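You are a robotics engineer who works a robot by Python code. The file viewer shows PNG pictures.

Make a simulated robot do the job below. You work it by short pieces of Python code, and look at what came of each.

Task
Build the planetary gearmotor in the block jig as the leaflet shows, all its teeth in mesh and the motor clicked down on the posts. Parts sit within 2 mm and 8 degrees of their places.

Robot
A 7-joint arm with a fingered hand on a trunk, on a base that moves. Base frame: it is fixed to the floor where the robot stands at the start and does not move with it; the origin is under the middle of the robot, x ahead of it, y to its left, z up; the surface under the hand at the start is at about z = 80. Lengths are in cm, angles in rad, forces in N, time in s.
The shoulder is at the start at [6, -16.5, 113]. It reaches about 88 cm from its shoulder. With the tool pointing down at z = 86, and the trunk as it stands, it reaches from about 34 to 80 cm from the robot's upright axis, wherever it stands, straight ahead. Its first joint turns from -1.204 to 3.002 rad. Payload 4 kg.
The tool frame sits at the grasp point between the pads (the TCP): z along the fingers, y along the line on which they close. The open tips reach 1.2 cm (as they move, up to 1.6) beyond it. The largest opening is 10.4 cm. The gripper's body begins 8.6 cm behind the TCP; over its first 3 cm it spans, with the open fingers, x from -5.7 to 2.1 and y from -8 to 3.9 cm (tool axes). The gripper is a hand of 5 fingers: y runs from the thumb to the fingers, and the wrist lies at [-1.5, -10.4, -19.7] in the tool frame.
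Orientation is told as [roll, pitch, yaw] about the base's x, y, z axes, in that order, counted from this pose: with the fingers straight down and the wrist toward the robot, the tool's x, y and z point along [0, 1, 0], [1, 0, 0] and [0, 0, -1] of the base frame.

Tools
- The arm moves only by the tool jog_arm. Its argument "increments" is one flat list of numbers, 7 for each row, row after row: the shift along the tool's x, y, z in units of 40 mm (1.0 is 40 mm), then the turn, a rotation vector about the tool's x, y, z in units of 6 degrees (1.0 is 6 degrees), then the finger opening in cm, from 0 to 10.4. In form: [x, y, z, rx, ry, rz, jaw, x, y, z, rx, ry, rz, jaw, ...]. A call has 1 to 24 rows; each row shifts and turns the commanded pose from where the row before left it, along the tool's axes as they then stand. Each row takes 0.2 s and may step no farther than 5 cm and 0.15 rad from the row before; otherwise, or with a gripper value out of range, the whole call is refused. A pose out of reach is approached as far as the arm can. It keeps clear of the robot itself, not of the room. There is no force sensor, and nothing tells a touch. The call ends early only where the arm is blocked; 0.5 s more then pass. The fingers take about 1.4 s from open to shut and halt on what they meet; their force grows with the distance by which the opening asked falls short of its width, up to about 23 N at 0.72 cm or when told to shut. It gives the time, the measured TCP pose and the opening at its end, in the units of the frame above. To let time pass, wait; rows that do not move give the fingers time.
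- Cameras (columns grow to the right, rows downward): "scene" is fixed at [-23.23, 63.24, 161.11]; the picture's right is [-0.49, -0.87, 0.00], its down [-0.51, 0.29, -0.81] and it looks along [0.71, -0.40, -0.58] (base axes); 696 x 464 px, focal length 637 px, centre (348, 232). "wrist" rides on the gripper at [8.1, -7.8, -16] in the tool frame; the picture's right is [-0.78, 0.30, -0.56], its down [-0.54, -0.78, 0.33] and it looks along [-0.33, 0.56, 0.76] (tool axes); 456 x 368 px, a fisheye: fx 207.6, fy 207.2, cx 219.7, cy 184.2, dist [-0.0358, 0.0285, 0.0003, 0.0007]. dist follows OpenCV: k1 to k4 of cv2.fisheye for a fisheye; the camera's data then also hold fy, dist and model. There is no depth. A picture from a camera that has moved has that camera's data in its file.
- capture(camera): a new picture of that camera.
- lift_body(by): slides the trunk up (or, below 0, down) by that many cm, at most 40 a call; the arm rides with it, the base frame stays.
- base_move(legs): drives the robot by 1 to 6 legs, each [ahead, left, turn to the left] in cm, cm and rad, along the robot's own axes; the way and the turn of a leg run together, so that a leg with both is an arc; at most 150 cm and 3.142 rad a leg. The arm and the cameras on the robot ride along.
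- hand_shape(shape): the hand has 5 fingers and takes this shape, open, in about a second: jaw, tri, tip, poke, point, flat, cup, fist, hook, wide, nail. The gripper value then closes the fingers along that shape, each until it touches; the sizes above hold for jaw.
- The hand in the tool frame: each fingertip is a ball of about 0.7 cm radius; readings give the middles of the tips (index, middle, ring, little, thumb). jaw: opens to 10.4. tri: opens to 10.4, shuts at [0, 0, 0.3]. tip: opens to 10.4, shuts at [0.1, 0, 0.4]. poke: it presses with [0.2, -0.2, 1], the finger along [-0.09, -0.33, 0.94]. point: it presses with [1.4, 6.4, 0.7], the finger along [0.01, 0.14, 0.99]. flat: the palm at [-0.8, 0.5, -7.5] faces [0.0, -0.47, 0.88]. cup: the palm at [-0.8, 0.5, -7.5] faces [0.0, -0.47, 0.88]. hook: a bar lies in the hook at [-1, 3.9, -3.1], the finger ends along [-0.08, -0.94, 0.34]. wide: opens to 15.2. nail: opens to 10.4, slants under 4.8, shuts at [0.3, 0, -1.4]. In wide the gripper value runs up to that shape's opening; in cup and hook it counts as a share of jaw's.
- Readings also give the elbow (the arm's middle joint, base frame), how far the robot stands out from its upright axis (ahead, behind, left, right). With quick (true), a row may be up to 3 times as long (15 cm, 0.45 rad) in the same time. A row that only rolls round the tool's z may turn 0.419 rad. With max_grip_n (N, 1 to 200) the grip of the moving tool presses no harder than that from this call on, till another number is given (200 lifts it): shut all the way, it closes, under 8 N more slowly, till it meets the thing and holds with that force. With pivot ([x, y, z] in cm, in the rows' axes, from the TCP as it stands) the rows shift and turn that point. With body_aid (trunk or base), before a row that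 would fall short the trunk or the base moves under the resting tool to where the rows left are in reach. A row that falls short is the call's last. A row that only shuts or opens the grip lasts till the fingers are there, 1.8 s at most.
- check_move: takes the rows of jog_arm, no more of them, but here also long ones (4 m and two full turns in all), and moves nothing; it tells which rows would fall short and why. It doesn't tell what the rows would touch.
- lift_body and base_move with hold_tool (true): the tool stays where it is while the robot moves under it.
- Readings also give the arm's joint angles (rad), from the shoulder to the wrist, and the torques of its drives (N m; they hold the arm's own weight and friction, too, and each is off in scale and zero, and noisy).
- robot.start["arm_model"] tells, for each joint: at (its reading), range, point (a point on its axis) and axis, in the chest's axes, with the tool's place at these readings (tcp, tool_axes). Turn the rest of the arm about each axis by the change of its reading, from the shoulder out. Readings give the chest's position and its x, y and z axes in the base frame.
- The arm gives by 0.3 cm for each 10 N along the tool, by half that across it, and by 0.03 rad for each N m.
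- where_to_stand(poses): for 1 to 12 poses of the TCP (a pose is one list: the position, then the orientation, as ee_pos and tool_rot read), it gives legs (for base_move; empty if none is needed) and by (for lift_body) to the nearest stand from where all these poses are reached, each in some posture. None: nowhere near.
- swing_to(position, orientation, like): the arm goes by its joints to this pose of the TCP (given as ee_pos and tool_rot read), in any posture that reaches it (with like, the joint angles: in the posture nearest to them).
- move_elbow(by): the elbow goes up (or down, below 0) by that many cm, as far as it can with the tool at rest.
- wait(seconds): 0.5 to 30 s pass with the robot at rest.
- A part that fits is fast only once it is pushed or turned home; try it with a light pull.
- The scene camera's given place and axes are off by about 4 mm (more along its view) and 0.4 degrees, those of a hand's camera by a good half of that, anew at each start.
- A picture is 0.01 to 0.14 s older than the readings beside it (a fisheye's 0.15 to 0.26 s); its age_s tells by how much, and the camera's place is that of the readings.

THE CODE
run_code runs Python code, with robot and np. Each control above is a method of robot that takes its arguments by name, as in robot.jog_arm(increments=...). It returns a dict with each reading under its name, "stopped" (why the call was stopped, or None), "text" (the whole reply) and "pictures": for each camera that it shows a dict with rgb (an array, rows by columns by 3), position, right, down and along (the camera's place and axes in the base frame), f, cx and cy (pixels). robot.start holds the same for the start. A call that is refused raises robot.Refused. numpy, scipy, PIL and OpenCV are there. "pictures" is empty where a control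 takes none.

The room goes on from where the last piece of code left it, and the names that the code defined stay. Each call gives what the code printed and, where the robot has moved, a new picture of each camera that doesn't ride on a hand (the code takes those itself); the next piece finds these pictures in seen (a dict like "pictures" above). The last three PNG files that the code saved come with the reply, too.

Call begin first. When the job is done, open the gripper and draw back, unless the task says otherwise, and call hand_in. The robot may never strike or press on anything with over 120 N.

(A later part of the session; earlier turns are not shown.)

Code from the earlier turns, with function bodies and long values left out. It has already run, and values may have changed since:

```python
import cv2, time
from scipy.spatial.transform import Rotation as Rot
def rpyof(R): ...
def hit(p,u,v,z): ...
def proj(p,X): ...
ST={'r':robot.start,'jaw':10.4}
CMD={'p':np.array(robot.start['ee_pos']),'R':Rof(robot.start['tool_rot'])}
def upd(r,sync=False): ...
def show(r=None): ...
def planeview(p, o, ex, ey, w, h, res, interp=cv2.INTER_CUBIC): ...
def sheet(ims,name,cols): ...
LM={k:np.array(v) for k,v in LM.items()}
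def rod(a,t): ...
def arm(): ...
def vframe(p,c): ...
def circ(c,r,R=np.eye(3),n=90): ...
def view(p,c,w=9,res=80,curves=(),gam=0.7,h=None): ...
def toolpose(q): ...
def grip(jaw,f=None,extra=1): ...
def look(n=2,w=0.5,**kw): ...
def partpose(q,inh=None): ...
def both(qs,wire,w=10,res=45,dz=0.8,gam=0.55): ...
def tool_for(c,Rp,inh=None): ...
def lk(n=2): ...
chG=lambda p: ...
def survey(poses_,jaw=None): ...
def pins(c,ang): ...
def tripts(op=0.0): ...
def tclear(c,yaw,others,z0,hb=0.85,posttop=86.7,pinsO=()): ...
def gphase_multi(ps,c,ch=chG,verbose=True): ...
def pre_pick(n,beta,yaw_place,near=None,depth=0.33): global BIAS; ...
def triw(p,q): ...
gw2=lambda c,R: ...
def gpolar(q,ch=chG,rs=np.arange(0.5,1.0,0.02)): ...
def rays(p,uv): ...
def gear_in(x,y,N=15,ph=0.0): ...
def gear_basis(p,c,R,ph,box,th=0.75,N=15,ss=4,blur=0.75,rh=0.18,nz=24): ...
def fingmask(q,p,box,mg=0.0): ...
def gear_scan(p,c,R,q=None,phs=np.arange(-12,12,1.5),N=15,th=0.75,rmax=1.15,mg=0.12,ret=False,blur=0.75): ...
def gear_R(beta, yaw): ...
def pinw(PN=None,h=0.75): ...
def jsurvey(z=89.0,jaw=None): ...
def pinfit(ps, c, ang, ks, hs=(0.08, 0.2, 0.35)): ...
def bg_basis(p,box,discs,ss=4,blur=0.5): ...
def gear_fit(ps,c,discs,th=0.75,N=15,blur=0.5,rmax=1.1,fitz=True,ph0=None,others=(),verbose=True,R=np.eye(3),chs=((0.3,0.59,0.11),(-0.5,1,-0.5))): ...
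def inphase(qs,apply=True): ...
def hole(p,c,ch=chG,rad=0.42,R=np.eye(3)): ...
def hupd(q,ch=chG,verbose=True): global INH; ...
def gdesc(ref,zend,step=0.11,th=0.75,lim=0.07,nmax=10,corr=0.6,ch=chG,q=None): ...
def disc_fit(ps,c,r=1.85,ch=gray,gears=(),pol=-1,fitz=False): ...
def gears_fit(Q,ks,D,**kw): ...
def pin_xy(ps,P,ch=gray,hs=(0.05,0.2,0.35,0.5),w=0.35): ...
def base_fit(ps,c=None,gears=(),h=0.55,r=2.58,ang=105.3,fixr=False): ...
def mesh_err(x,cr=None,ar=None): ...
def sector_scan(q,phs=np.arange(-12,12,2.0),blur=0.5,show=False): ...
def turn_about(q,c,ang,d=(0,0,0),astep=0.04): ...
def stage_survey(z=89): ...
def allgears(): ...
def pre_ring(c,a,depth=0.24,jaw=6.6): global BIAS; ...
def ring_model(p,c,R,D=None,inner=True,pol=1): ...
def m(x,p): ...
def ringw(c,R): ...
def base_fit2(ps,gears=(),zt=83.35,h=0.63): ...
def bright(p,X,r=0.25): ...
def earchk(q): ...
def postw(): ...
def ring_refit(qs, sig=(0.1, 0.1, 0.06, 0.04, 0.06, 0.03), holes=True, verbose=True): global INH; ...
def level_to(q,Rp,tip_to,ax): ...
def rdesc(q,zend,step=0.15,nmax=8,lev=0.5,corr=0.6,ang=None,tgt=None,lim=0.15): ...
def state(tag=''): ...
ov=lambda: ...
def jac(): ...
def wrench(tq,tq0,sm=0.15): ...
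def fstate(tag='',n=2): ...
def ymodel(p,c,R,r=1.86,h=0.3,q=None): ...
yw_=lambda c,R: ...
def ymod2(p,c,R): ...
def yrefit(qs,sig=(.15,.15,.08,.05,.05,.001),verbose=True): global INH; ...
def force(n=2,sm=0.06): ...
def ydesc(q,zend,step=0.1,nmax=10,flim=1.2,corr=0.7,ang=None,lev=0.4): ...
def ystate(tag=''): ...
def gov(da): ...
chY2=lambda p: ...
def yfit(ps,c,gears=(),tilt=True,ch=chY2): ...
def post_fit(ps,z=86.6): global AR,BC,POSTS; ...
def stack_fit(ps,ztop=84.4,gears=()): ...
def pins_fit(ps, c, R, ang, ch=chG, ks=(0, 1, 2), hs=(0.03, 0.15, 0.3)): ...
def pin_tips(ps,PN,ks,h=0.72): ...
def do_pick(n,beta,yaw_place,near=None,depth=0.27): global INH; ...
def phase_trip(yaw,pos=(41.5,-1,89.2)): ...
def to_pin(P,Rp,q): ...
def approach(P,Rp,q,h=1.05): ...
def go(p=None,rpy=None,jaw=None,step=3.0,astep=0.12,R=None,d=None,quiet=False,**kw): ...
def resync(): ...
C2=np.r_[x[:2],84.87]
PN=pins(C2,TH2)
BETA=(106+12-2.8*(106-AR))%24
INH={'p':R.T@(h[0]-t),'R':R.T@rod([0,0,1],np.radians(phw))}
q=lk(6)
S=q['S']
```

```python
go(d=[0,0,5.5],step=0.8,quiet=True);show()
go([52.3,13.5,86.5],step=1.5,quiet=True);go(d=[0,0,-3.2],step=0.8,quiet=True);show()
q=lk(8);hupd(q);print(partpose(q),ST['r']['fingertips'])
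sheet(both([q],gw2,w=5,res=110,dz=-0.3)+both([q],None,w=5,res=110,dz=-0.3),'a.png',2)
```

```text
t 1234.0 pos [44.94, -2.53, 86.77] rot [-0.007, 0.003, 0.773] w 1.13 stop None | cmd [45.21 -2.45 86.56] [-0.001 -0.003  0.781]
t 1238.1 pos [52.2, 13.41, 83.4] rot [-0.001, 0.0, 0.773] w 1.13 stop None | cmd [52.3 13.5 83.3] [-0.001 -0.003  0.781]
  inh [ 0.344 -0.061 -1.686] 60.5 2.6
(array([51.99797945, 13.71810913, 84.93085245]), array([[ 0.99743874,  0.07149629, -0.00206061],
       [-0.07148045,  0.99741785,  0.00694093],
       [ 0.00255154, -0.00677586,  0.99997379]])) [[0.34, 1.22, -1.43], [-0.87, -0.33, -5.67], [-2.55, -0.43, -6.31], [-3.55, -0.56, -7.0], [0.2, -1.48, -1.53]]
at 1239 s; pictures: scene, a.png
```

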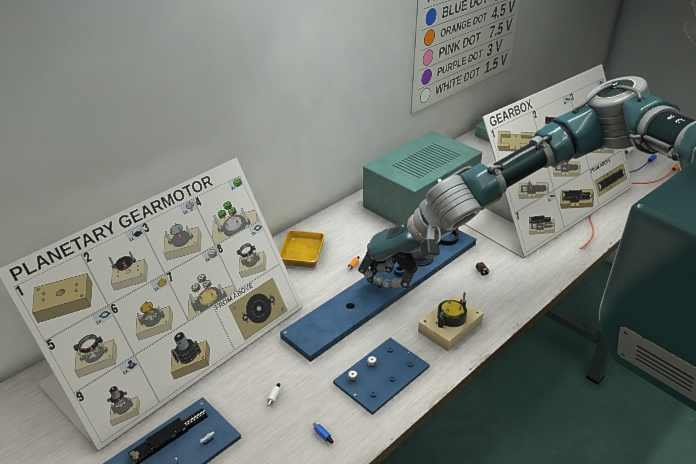

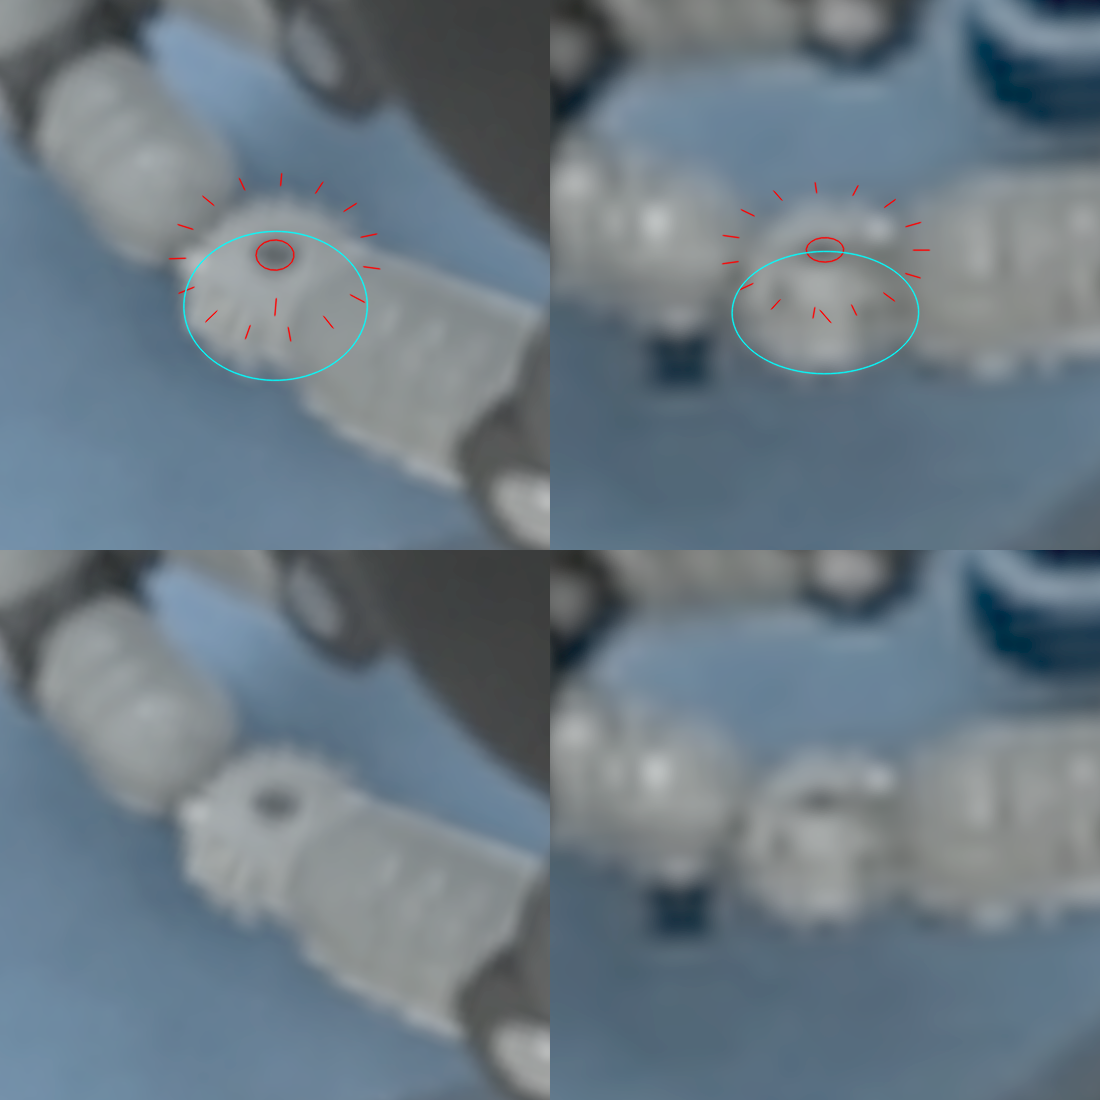

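```python
QT=[q]
for d in [(0.3,0.13,0.1),(-0.2,0.55,0.1),(0.1,0.4,-0.15)]:
    go(d=d,quiet=True);qq=lk(8);hupd(qq);QT.append(qq)
def ngear(Q,x0,NBm=None,ph=0.0,show_=False,free_=(0,1,2,3,4),its=6,usescene=True):
    D=[]
    for q in Q:
        t,Rt=toolpose(q);c,R=partpose(q)
        for p in (q,q['S']) if usescene else (q,):
            uv=proj(p,c-[0,0,0.35]);sc=np.linalg.norm(proj(p,c+0.1*vframe(p,c)[1])-proj(p,c))/0.1;h=int(sc*1.4)+2;box=(int(uv[0])-h,int(uv[1])-h,int(uv[0])+h+1,int(uv[1])+h+1)
            im=p['rgb'][box[1]:box[3],box[0]:box[2]].astype(float);U_,V_=np.meshgrid(np.arange(box[0],box[2]),np.arange(box[1],box[3]));uu=U_-uv[0];vv=V_-uv[1]
            keep=np.hypot(uu,vv)<sc*1.35;d=rays(p,np.stack([U_,V_],-1));d/=np.linalg.norm(d,axis=-1,keepdims=True)
            ft=np.array(q['ft'])
            for b,dr in ((ft[0],[0,1,-0.3]),(ft[4],[0,-1,-0.3])):
                for s in (0,0.5,1):
                    cc=t+Rt@(b+[0.1,0,0]+s*np.array(dr))-p['position'];keep&=np.linalg.norm(cc-(d@cc)[...,None]*d,axis=-1)>0.9
            D.append((q,p,box,im@np.array([[0.3,0.59,0.11],[1,0,-1]]).T,keep,uu/h,vv/h))
    def res(x,vis=False):
        o=[];V=[]
        for q,p,box,y,keep,uu,vv in D:
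            t,Rt=toolpose(q);R=Rt@Rot.from_rotvec([0,x[3],0]).as_matrix()@INH['R']@rod([0,0,1],x[4]);c=t+Rt@x[:3]
            if p is not q: c=c+vframe(p,c)[1]*x[5]
            B=gear_basis(p,c,R,0,box,0.75,15,blur=0.55,ss=4,nz=10);A=np.stack([B[0],B[1]]+list(B[2:6])+[B[6],B[6]*uu,B[6]*vv],-1)
            k=np.linalg.lstsq(A[keep],y[keep],rcond=1e-3)[0];o.append((y[keep]-A[keep]@k).ravel())
            if vis: V.append(cv2.resize(np.hstack([y[...,0]*(0.6+0.4*keep),(A@k)[...,0]*keep]).clip(0,255).astype(np.uint8),(560,280),interpolation=cv2.INTER_CUBIC)[...,None].repeat(3,2))
        return V if vis else np.concatenate(o)
    x=np.array(x0,float)
    for it in range(its):
        r0=res(x);w=1/np.sqrt(1+(r0/5)**2);J=[]
        for i in free_:
            dx=np.zeros(6);dx[i]=0.03;J.append((res(x+dx)-res(x-dx))/0.06)
        s=np.linalg.lstsq(np.array(J).T*w[:,None],-r0*w,rcond=None)[0];x[list(free_)]+=s.clip(-0.1,0.1)
    print(x.round(3),np.mean(np.log1p((res(x)/5)**2)).round(3))
    return (x,res(x,True)) if show_ else x
import time;t0=time.time()
x,V=ngear(QT,np.r_[INH['p'],0,0,0],show_=True,free_=(0,1,2,3,4,5));print(time.time()-t0)
ngear(QT,np.r_[INH['p'],0.2,0,0],free_=(0,1,2,3,4,5))
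sheet(V,'a.png',2)
```

```text
inh [ 0.35  -0.056 -1.686] 53.3 2.2
  inh [ 0.339 -0.074 -1.686] 64.2 3.1
  inh [ 0.337 -0.075 -1.686] 69.5 3.3
[ 0.308 -0.044 -1.628  0.085 -0.005  0.006] 0.48
11.383867025375366
[ 0.299 -0.054 -1.637  0.152 -0.026 -0.01 ] 0.478
at 1242 s; pictures: scene, a.png
```

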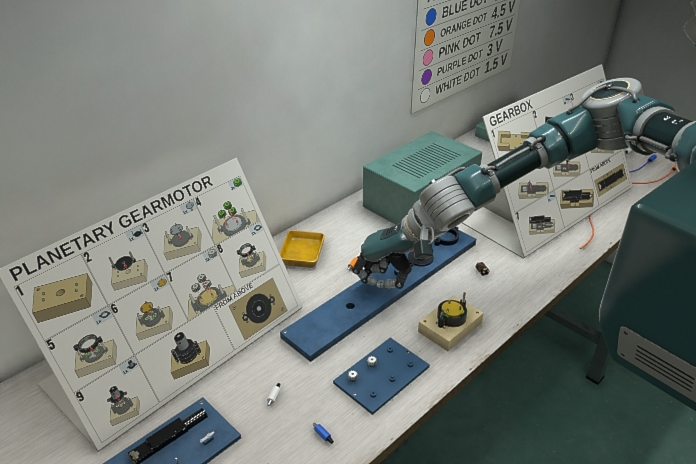

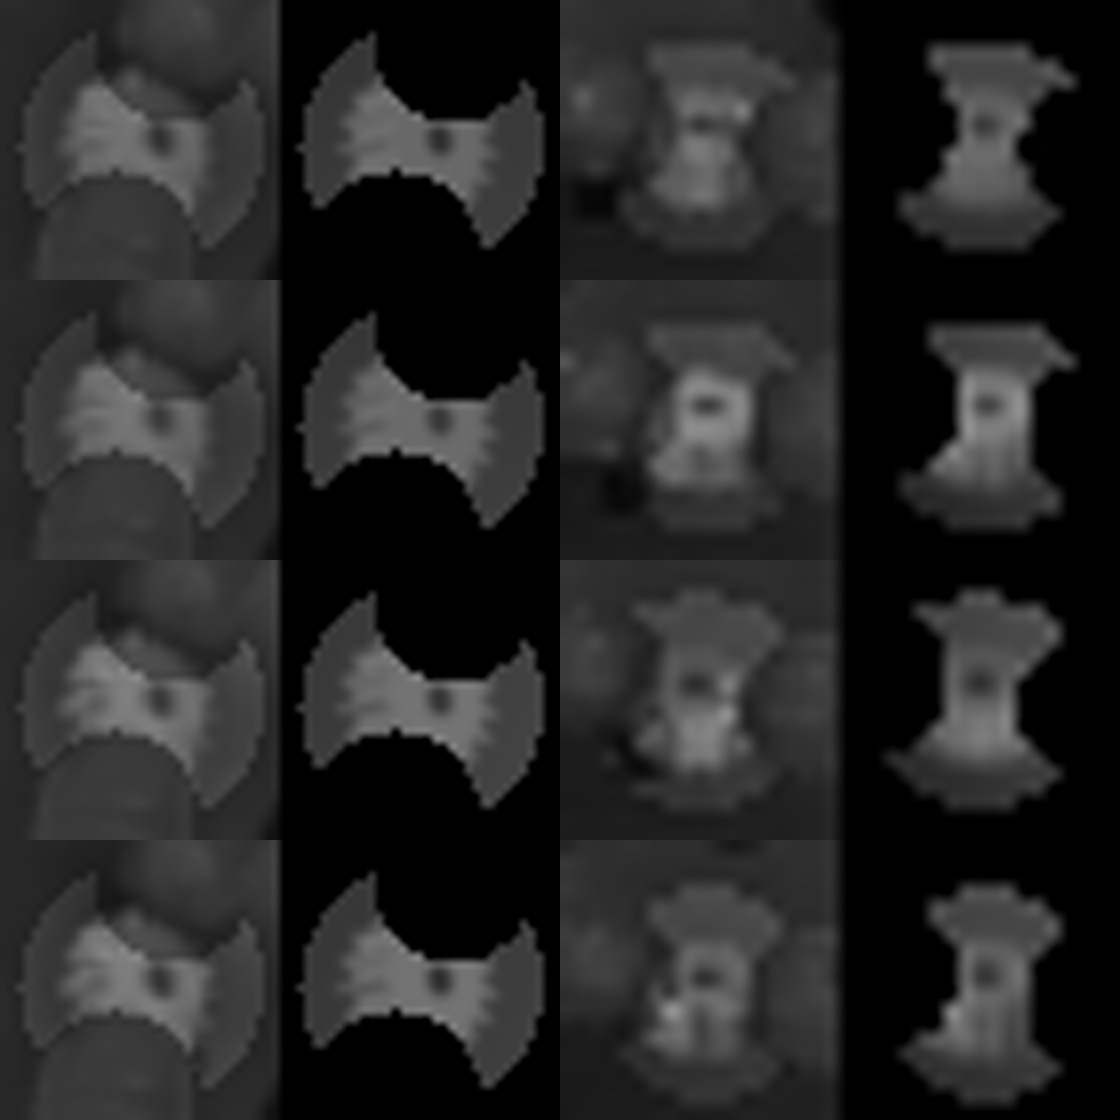

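```python
INH={'p':np.array([0.305,-0.045,-1.633]),'R':Rot.from_rotvec([0,0.12,0]).as_matrix()@INH['R']@rod([0,0,1],-0.015)}
print(BETA,C2,PN)
go(d=[0,0,5.5],step=0.8,quiet=True);show()
QS=survey([((44,11,88.6),0.8),((42.5,11.5,87.2),0.55),((44.2,7.5,87.2),0.8),((43.8,5.5,87.5),1.05)])
show()
ims=[view(p,C2,6,75,[circ(C2,1.86)]+[np.array([P,P+[0,0,0.75]]) for P in PN],gam=0.8) for p in QS]
sheet(ims+[view(p,C2,6,75,gam=0.8) for p in QS],'a.png',4)
```

```text
21.439999999999998 [40.25681387  7.44704907 84.87      ] [array([39.88470344,  8.74475236, 84.87      ]), array([39.31902507,  6.47594034, 84.87      ]), array([41.5667131 ,  7.12045451, 84.87      ])]
t 1243.8 pos [52.39, 14.57, 88.95] rot [-0.003, -0.001, 0.773] w 1.14 stop None | cmd [52.5  14.58 88.85] [-0.001 -0.003  0.781]
t 1251.5 pos [43.67, 5.6, 87.44] rot [0.003, 0.005, 1.041] w 1.14 stop None | cmd [43.8  5.5 87.5] [0.   0.   1.05]
at 1251 s; pictures: scene, a.png
```

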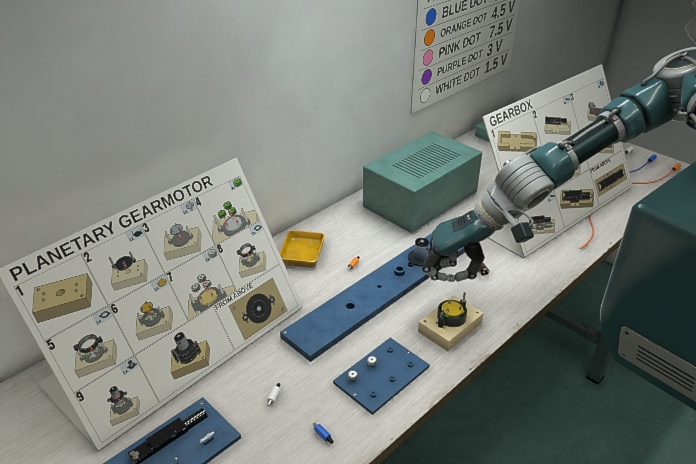

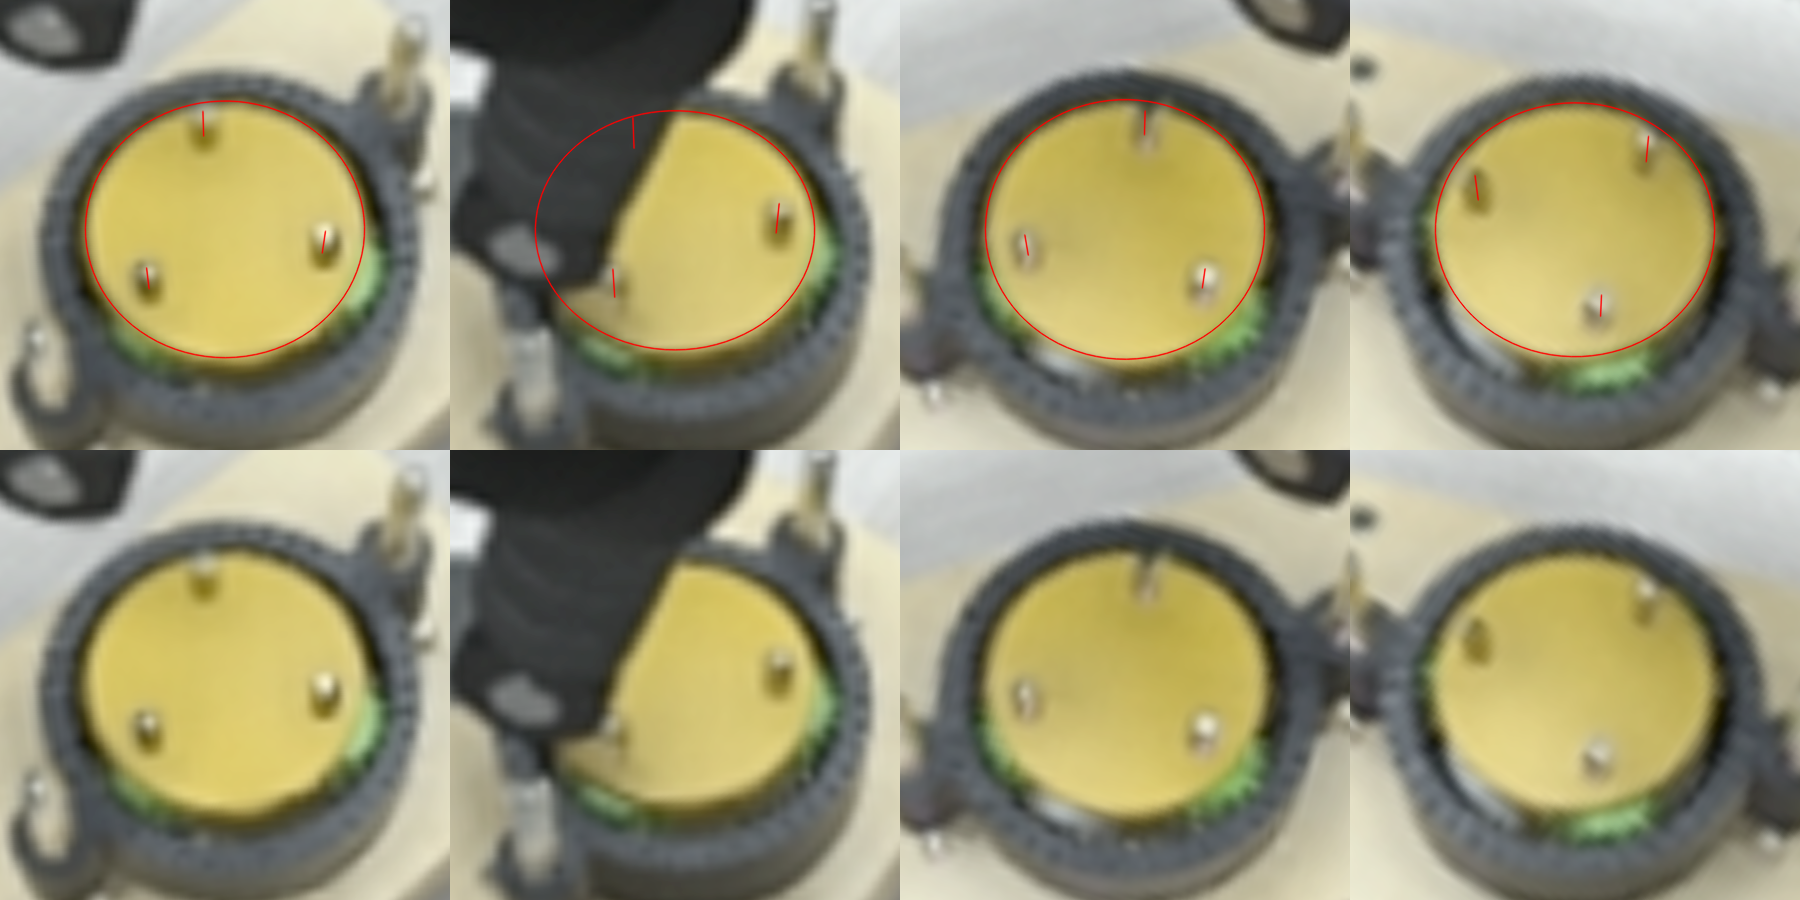

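```python
x=yfit([QS[0],QS[2],QS[3]],C2)
pin_tips([QS[0],QS[2],QS[3]],PN,[0,1,2],h=0.62)
for p in QS: hupd(p)
Rp=gear_R(BETA,0.8)
pt,Rt=tool_for(PN[1]+[0,0,0.75],Rp);print(pt,rpyof(Rt))
```

```text
fit n 215 med 0.096 x [40.232, 7.442, 84.891, -0.008, 0.039, 1.869] sd [0.007, 0.003, 0.016, 0.007, 0.008, 0.004]
pin 0 [39.832  8.795 84.87 ] spread [0.025 0.091] r 1.413 ang 107.5
pin 1 [39.291  6.459 84.87 ] spread [0.038 0.008] r 1.381 ang 105.7
pin 2 [41.555  7.075 84.87 ] spread [0.033 0.059] r 1.35 ang 104.0
  inh [ 0.311 -0.051 -1.633] 54.6 3.9
  inh [ 0.32  -0.057 -1.633] 46.8 2.5
  inh [ 0.316 -0.058 -1.633] 55.1 3.9
  inh [ 0.33  -0.058 -1.633] 45.4 2.2
hand yaw 0.815
[39.73954657  6.16626242 84.03692701] [-0.11698447 -0.00314889  0.81509617]
at 1251 s; pictures: none, as the robot has not moved
```

```python
C2=np.array([40.237,7.443,84.87]);TH2=105.8;PN=pins(C2,TH2);P=PN[1];print(P)
q=look(2);go(d=[0,0,1],quiet=True);q=look(2)
q=to_pin(P,Rp,q);show()
q1=approach(P,Rp,q,h=1.1);show()
w=lambda c,R:gw2(c,R)+[(np.array([P,P+[0,0,0.75]]),(255,255,0))]
sheet(both([q1],w,w=7,res=80,dz=-0.6)+both([q1],None,w=7,res=80,dz=-0.6),'a.png',2)
```

```text
[39.29582711  6.47517068 84.87      ]
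  err [-0.014  0.098 -0.167] [ 0.002  0.001 -0.002]
  err [ 0.013 -0.017 -0.05 ] [ 0.003  0.001 -0.002]
  inh [ 0.347 -0.064 -1.635] 48.5 2.9
t 1256.4 pos [39.55, 6.07, 86.95] rot [-0.12, -0.003, 0.818] w 1.14 stop None | cmd [39.77  6.17 87.14] [-0.113 -0.008  0.823]
  inh [ 0.392 -0.039 -1.64 ] 50.4 2.4
  tip [-0.043  0.034  2.192] [10.37, 1.62, 4.49, 2.73, -0.69, 0.1, 0.11]
  inh [ 0.387 -0.04  -1.64 ] 44.6 2.4
  tip [0.08  0.053 1.49 ] [10.49, 2.29, 4.61, 2.75, -0.76, 0.03, 0.14]
  err [-0.08  -0.043 -0.407] [ 0.003  0.002 -0.002]
  err [ 0.013  0.048 -0.003] [ 0.003  0.002 -0.002]
  err [-0.066 -0.003  0.034] [ 0.003  0.001 -0.002]
  inh [ 0.356 -0.007 -1.636] 28.8 2.4
tip [0.107 0.016 1.057] tilt [-0.001  0.003] phase 21.6 1.17 [10.51, 1.41, 4.37, 2.94, -0.69, 0.07, 0.11]
t 1262.4 pos [39.56, 6.19, 85.09] rot [-0.119, -0.001, 0.815] w 1.17 stop None | cmd [39.77  6.13 85.14] [-0.113 -0.008  0.823]
at 1262 s; pictures: scene, a.png
```

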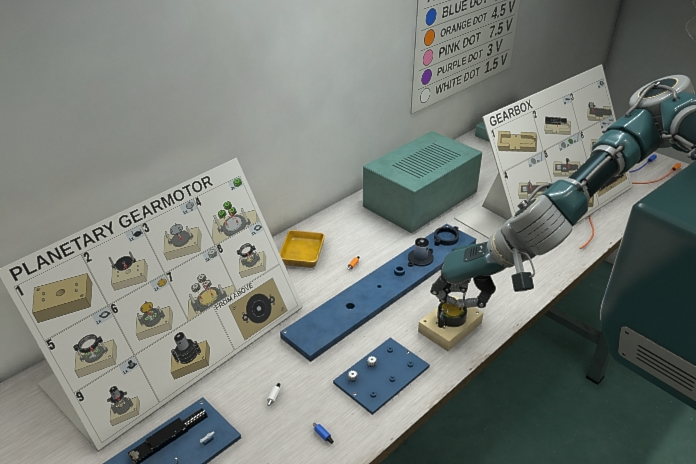

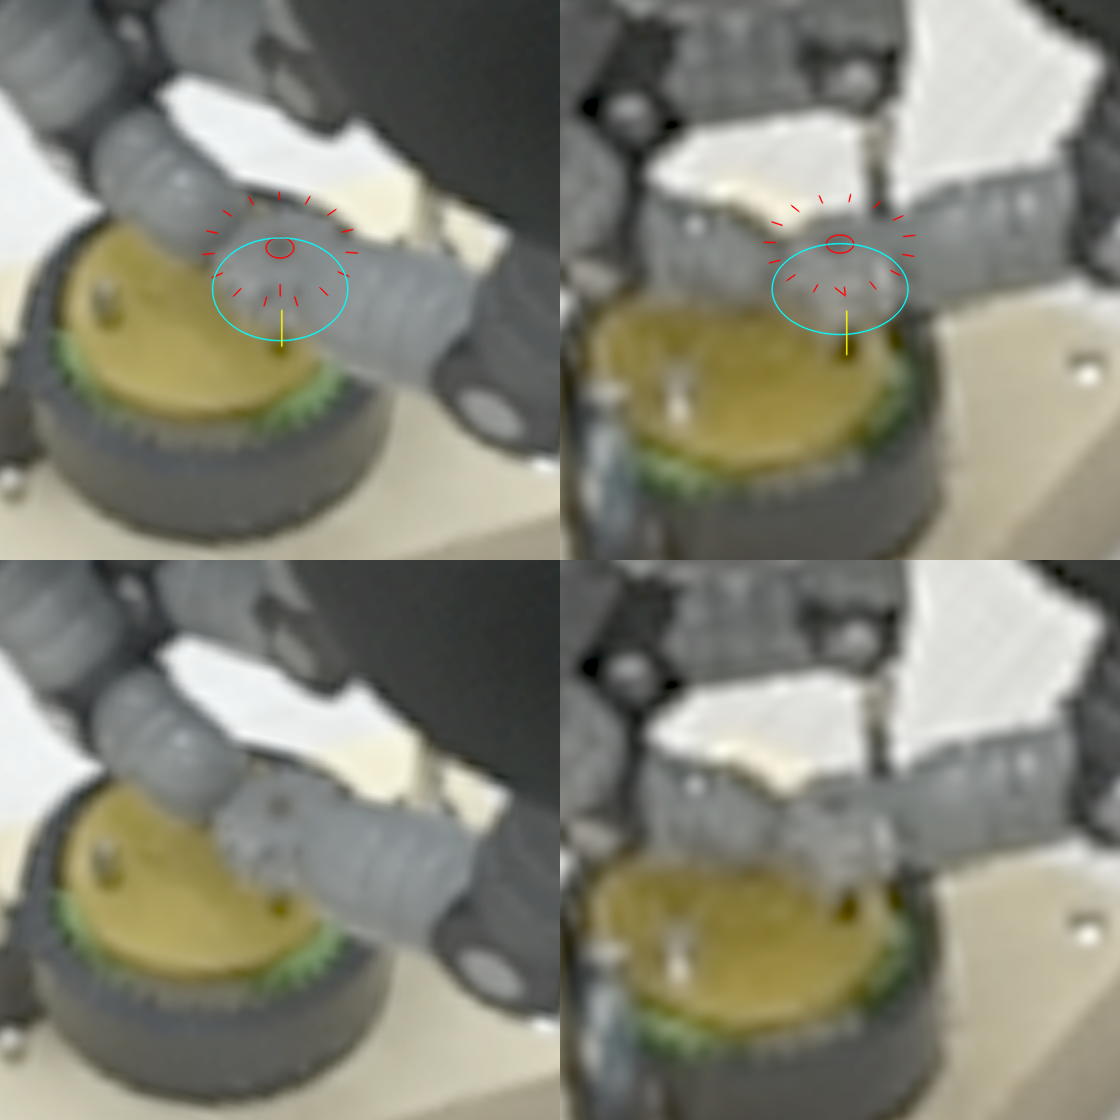

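```python
def pinchview(q,c=(0.33,-0.04,-1.3),w=3.6,res=120,gam=0.8):
    t,R=toolpose(q);cc=t+R@np.array(c);a=cc-q['position'];a/=np.linalg.norm(a);ex=np.cross(a,-R[:,2]);ex/=np.linalg.norm(ex);ey=np.cross(a,ex)
    im=planeview(q,cc,ex,ey,w,w,res).astype(float);lo,hi=np.percentile(im[130:300,130:300],[1,99]);im=((im-lo*0.6)/(hi*1.15-lo*0.6)).clip(0,1)*255
    im=np.ascontiguousarray(im.astype(np.uint8));n=int(w*res)
    for k in range(0,n,60): cv2.line(im,(k,0),(k,12),(255,0,0));cv2.line(im,(0,k),(12,k),(255,0,0))
    return im
q2=lk(12)
sheet([pinchview(p) for p in [QT[0],QT[3],QS[0],QS[2],QS[3],q,q1,q2]],'a.png',4);print(q1['ft'],q['ft'],QT[0]['ft'])
```

```text
[[0.34, 1.22, -1.43], [-0.87, -0.33, -5.67], [-2.55, -0.43, -6.31], [-3.55, -0.56, -7.0], [0.3, -1.5, -1.48]] [[0.34, 1.22, -1.43], [-0.87, -0.33, -5.67], [-2.55, -0.43, -6.31], [-3.55, -0.56, -7.0], [0.3, -1.5, -1.48]] [[0.34, 1.22, -1.43], [-0.87, -0.33, -5.67], [-2.55, -0.43, -6.31], [-3.55, -0.56, -7.0], [0.2, -1.48, -1.53]]
at 1263 s; pictures: scene, a.png
```

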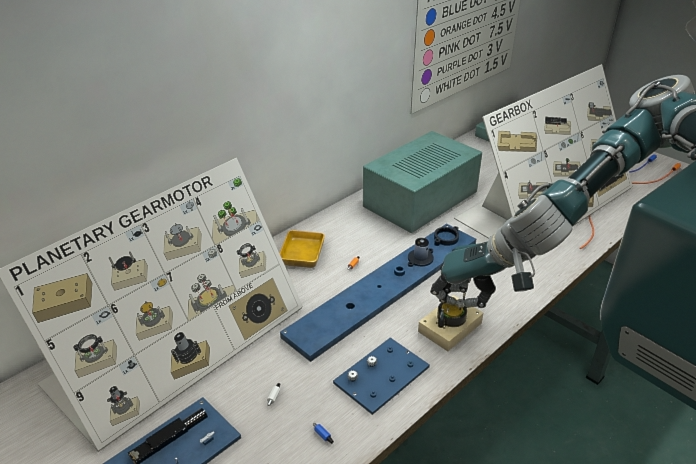

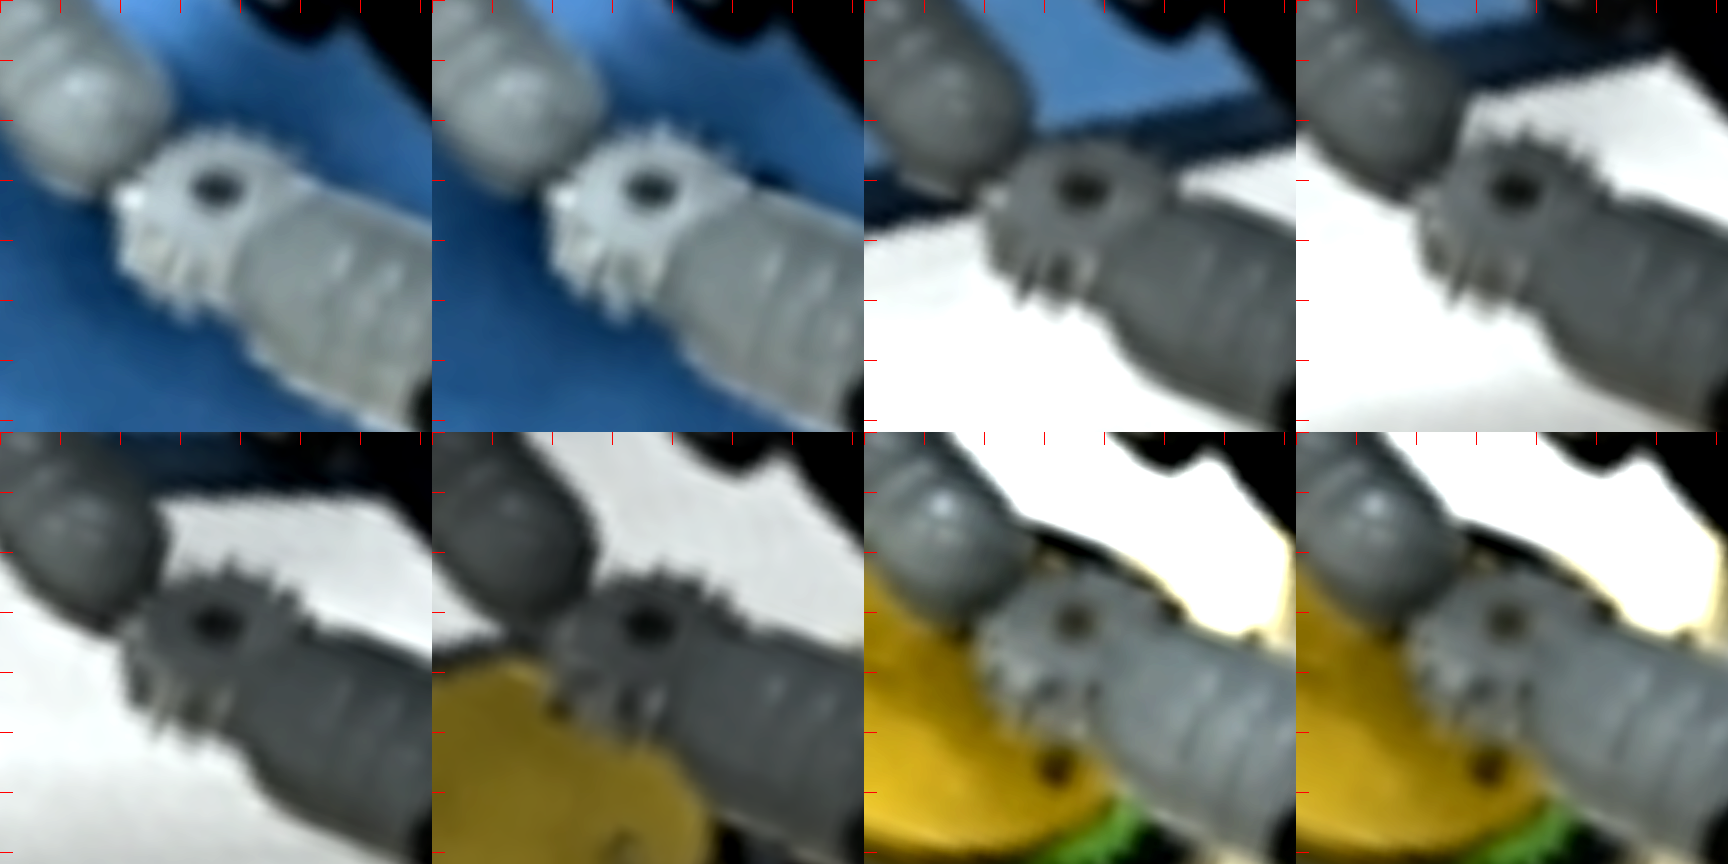

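```python
INH={'p':np.array([0.35,-0.03,-1.635]),'R':Rot.from_rotvec([0,0.035,0]).as_matrix()@INH['R']}
free=np.mean([upd(robot.wait(seconds=0.5))['joint torques'] for i in range(3)],0)
def ndesc(ref,zend,step=0.11,th=0.75,lim=0.11,nmax=10,corr=0.7,ch=chG):
    q=look(3,0);L=[];s0=None
    for i in range(nmax):
        c,R=partpose(q);t,Rt=toolpose(q);h,a,s=hole(q,c,ch);sl=Rt.T@(h-c);tip=c-th*R[:,2]-ref;L.append(q);q['ft']=ST['r']['fingertips']
        w=wrench(ST['r']['joint torques'],free,0.06)
        print('tip',tip.round(3),'slip',sl[:2].round(3),round(a),'cmdz',round(CMD['p'][2]-t[2],2),'F',w[:3].round(1),ST['r']['width'])
        if np.abs(sl).max()>lim or w[2]>2.5: print('STOP');break
        if tip[2]<zend+0.04: break
        dz=min(step,tip[2]-zend+0.01)
        if tip[2]>0.78 and tip[2]-dz<0.85 and np.hypot(*tip[:2])>0.05: dz=0
        go(d=[-tip[0]*corr,-tip[1]*corr,-dz],quiet=True);q=look(3,0.5)
    return L
L=ndesc(P,0.55)
sheet([pinchview(p) for p in L],'a.png',4)
```

```text
tip [8.200e-02 1.000e-03 1.066e+00] slip [0.007 0.02 ] 29 cmdz 0.03 F [-0.4 -0.3  1. ] 1.17
tip [0.041 0.032 1.005] slip [0.017 0.028] 32 cmdz -0.02 F [-0.3 -0.5  0.7] 1.17
tip [0.074 0.024 0.821] slip [0.008 0.021] 33 cmdz 0.06 F [ 0.6  0.3 -1.4] 1.17
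tip [-0.07  -0.048  0.831] slip [0.005 0.018] 32 cmdz 0.05 F [0.1 0.1 0.3] 1.18
tip [-0.044  0.03   0.838] slip [0.025 0.014] 39 cmdz 0.04 F [-0.1 -0.2  0.2] 1.18
tip [-0.041  0.045  0.846] slip [0.023 0.017] 37 cmdz 0.03 F [-0.  -0.   0.1] 1.18
tip [-0.021  0.022  0.816] slip [0.027 0.014] 40 cmdz 0.06 F [ 0.2  0.4 -0.6] 1.18
tip [ 0.007 -0.01   0.775] slip [0.027 0.016] 38 cmdz -0.0 F [ 0.  -0.1 -0.1] 1.18
tip [ 0.052 -0.081  0.629] slip [0.026 0.016] 38 cmdz 0.03 F [-0.1 -0.3  0.1] 1.18
tip [-0.041  0.072  0.526] slip [0.027 0.014] 33 cmdz 0.04 F [-0.1 -0.1 -0.1] 1.18
at 1273 s; pictures: scene, a.png
```

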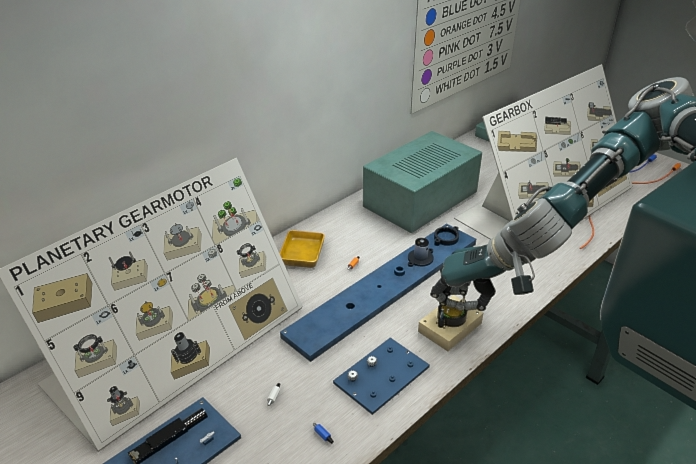

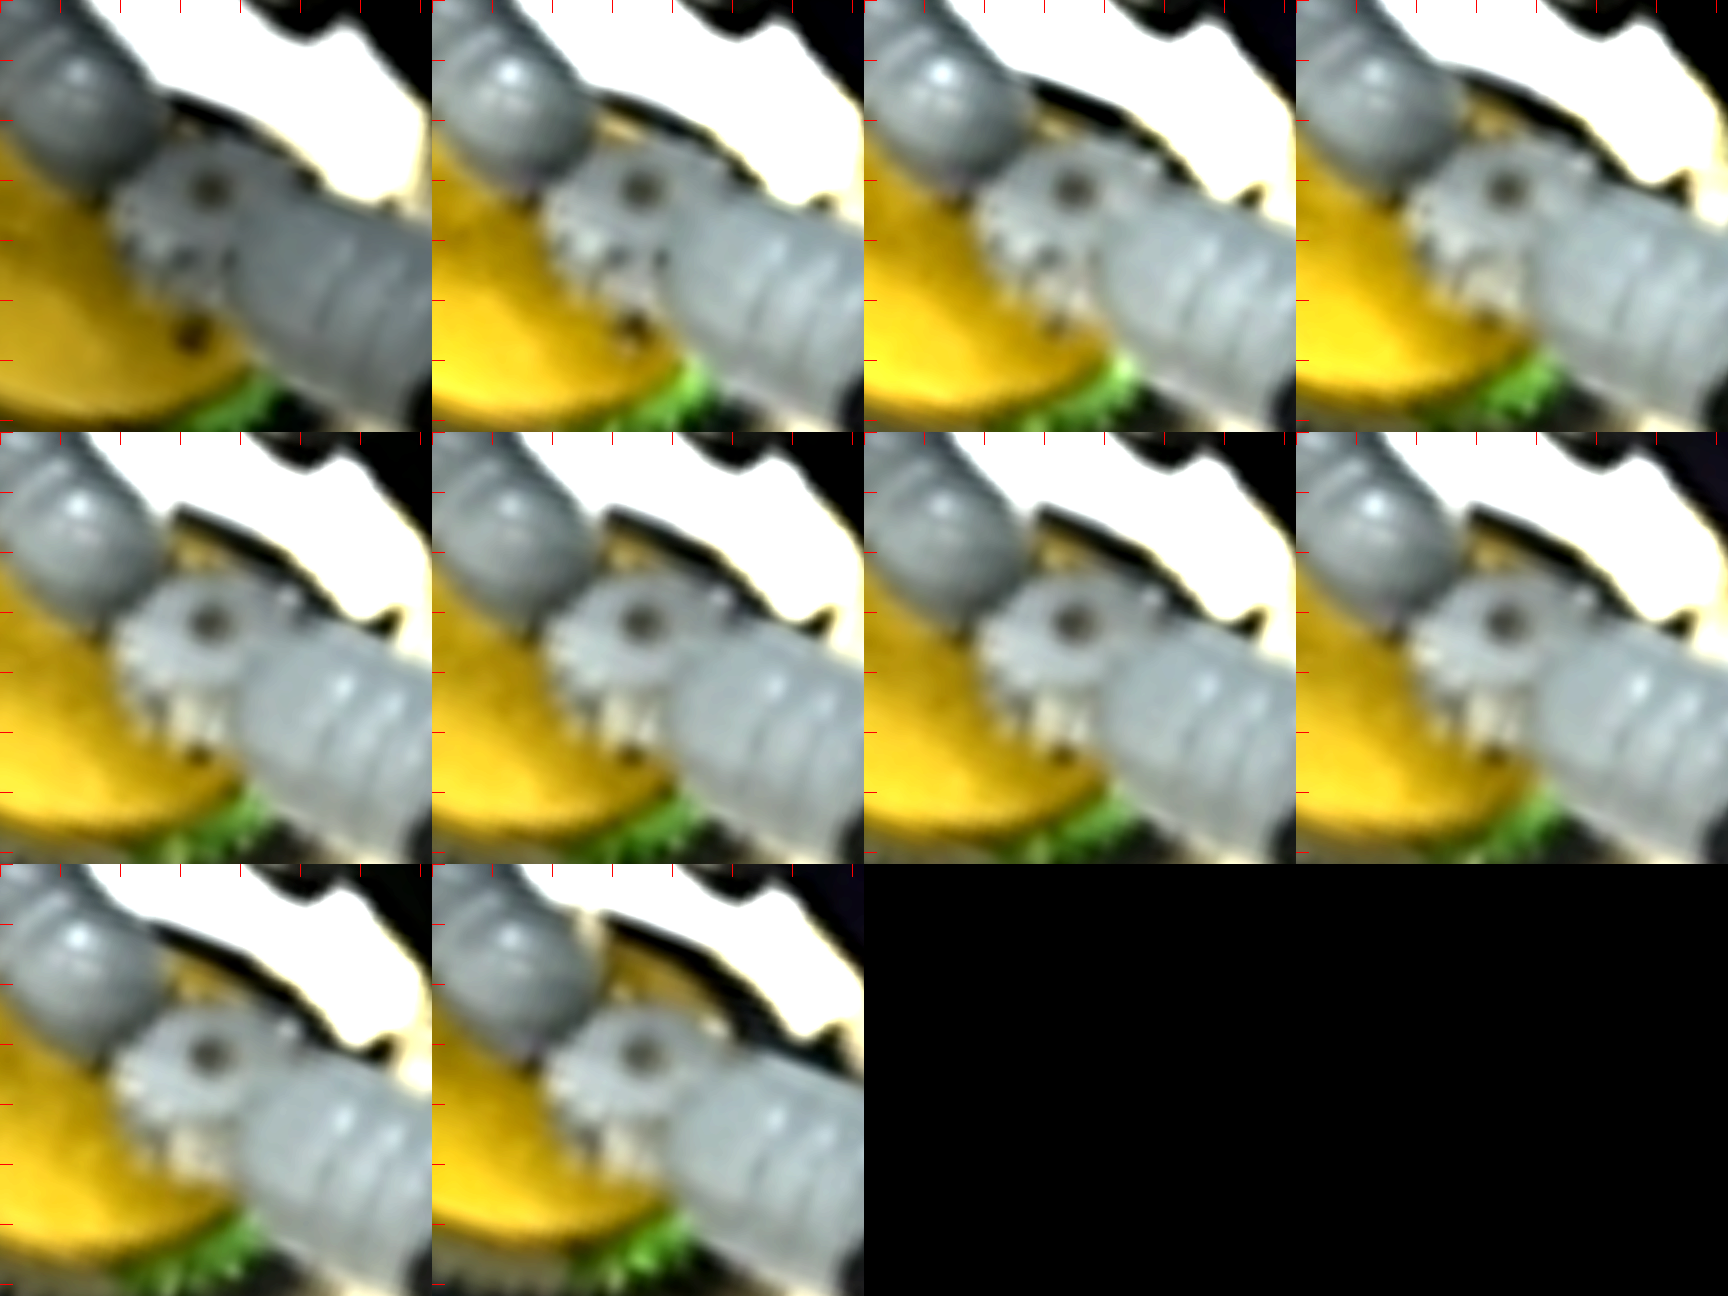

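```python
L=ndesc(P,0.16,step=0.13,corr=0.4)
q1=lk(5)
sheet([pinchview(p) for p in L],'a.png',4)
sheet(both([q1],w,w=7,res=70,dz=-0.6)+both([q1],None,w=7,res=70,dz=-0.6),'b.png',4)
```

```text
tip [-0.04   0.073  0.526] slip [0.026 0.014] 32 cmdz 0.04 F [-0.1 -0.1 -0.1] 1.18
tip [-0.011  0.058  0.369] slip [0.018 0.008] 40 cmdz 0.07 F [ 0.5  0.4 -0.7] 1.18
tip [-0.085  0.097  0.248] slip [ 0.018 -0.016] 51 cmdz 0.06 F [ 0.9  0.6 -1.4] 1.18
tip [0.031 0.035 0.199] slip [ 0.016 -0.01 ] 53 cmdz 0.01 F [ 0.1  0.2 -0.5] 1.18
at 1277 s; pictures: scene, a.png, b.png
```

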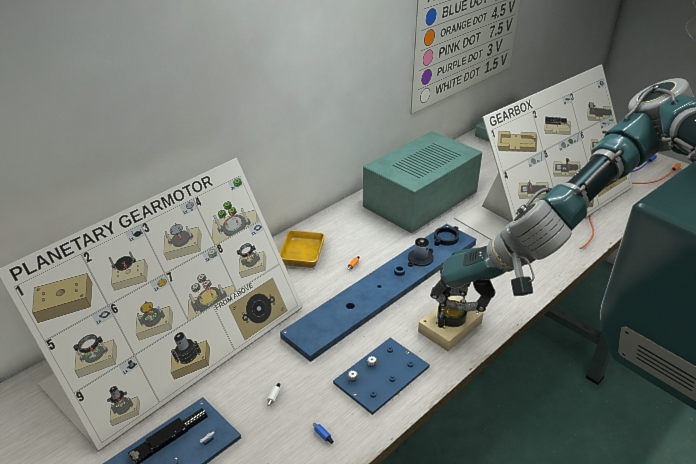

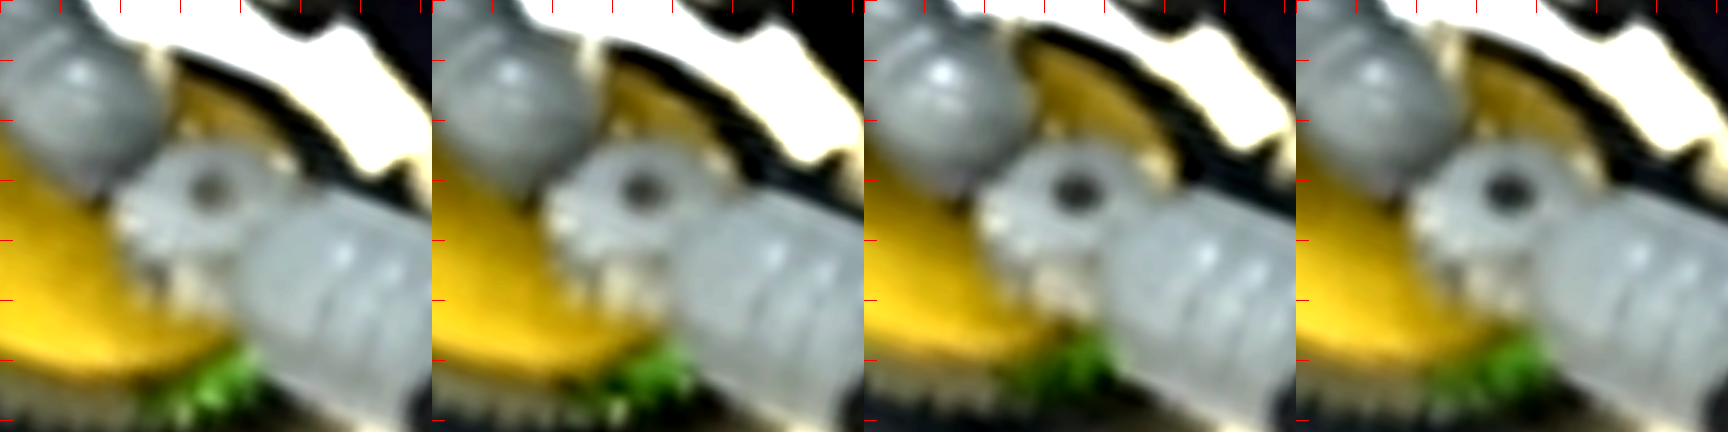

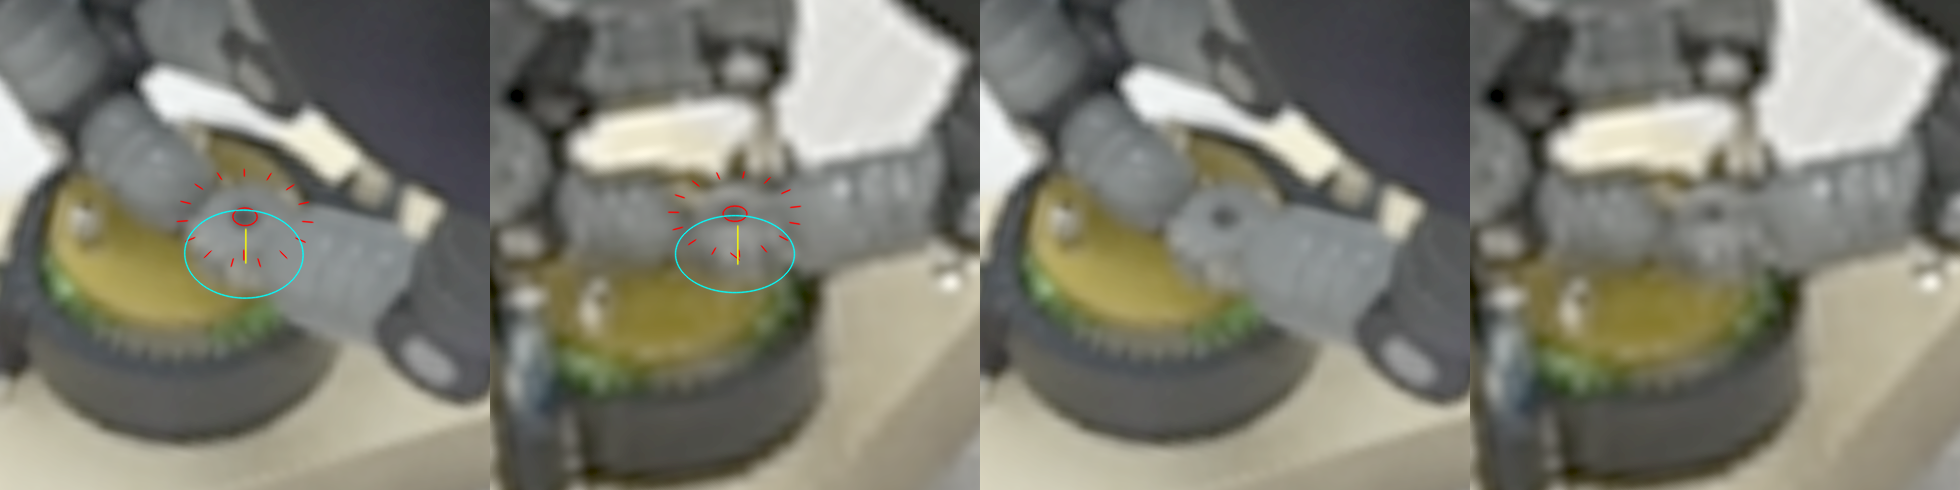

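```python
grip(2.1,5,2);qa=lk(3);print(force(1).round(1))
go(d=[0,0,1.2],step=0.3,quiet=True);go(d=[0,0,3],step=1,quiet=True);show()
QS=survey([((44.2,7.5,88.2),0.8),((43.8,5.5,88.2),1.05),((44,11,88.6),0.8)])
ims=[view(p,C2,6,75,[circ(C2,1.86),circ(PN[1]+[0,0,0.75],0.84)]+[np.array([P_,P_+[0,0,0.75]]) for P_ in PN],gam=0.8) for p in [qa]+QS]
sheet(ims+[view(p,C2,6,75,gam=0.8) for p in QS+[QS[0]['S']]],'a.png',4)
```

```text
w 2.03 [[0.32, 1.71, -1.31], [-0.89, -0.41, -4.76], [-2.53, -0.64, -5.48], [-3.56, -0.9, -6.16], [0.23, -1.9, -1.52]] None
[-0.2 -0.3  0.7  1.2  2.  -2.4]
t 1281.5 pos [39.51, 6.04, 88.43] rot [-0.119, -0.004, 0.817] w 2.03 stop None | cmd [39.77  6.02 88.45] [-0.113 -0.008  0.823]
at 1286 s; pictures: scene, a.png
```

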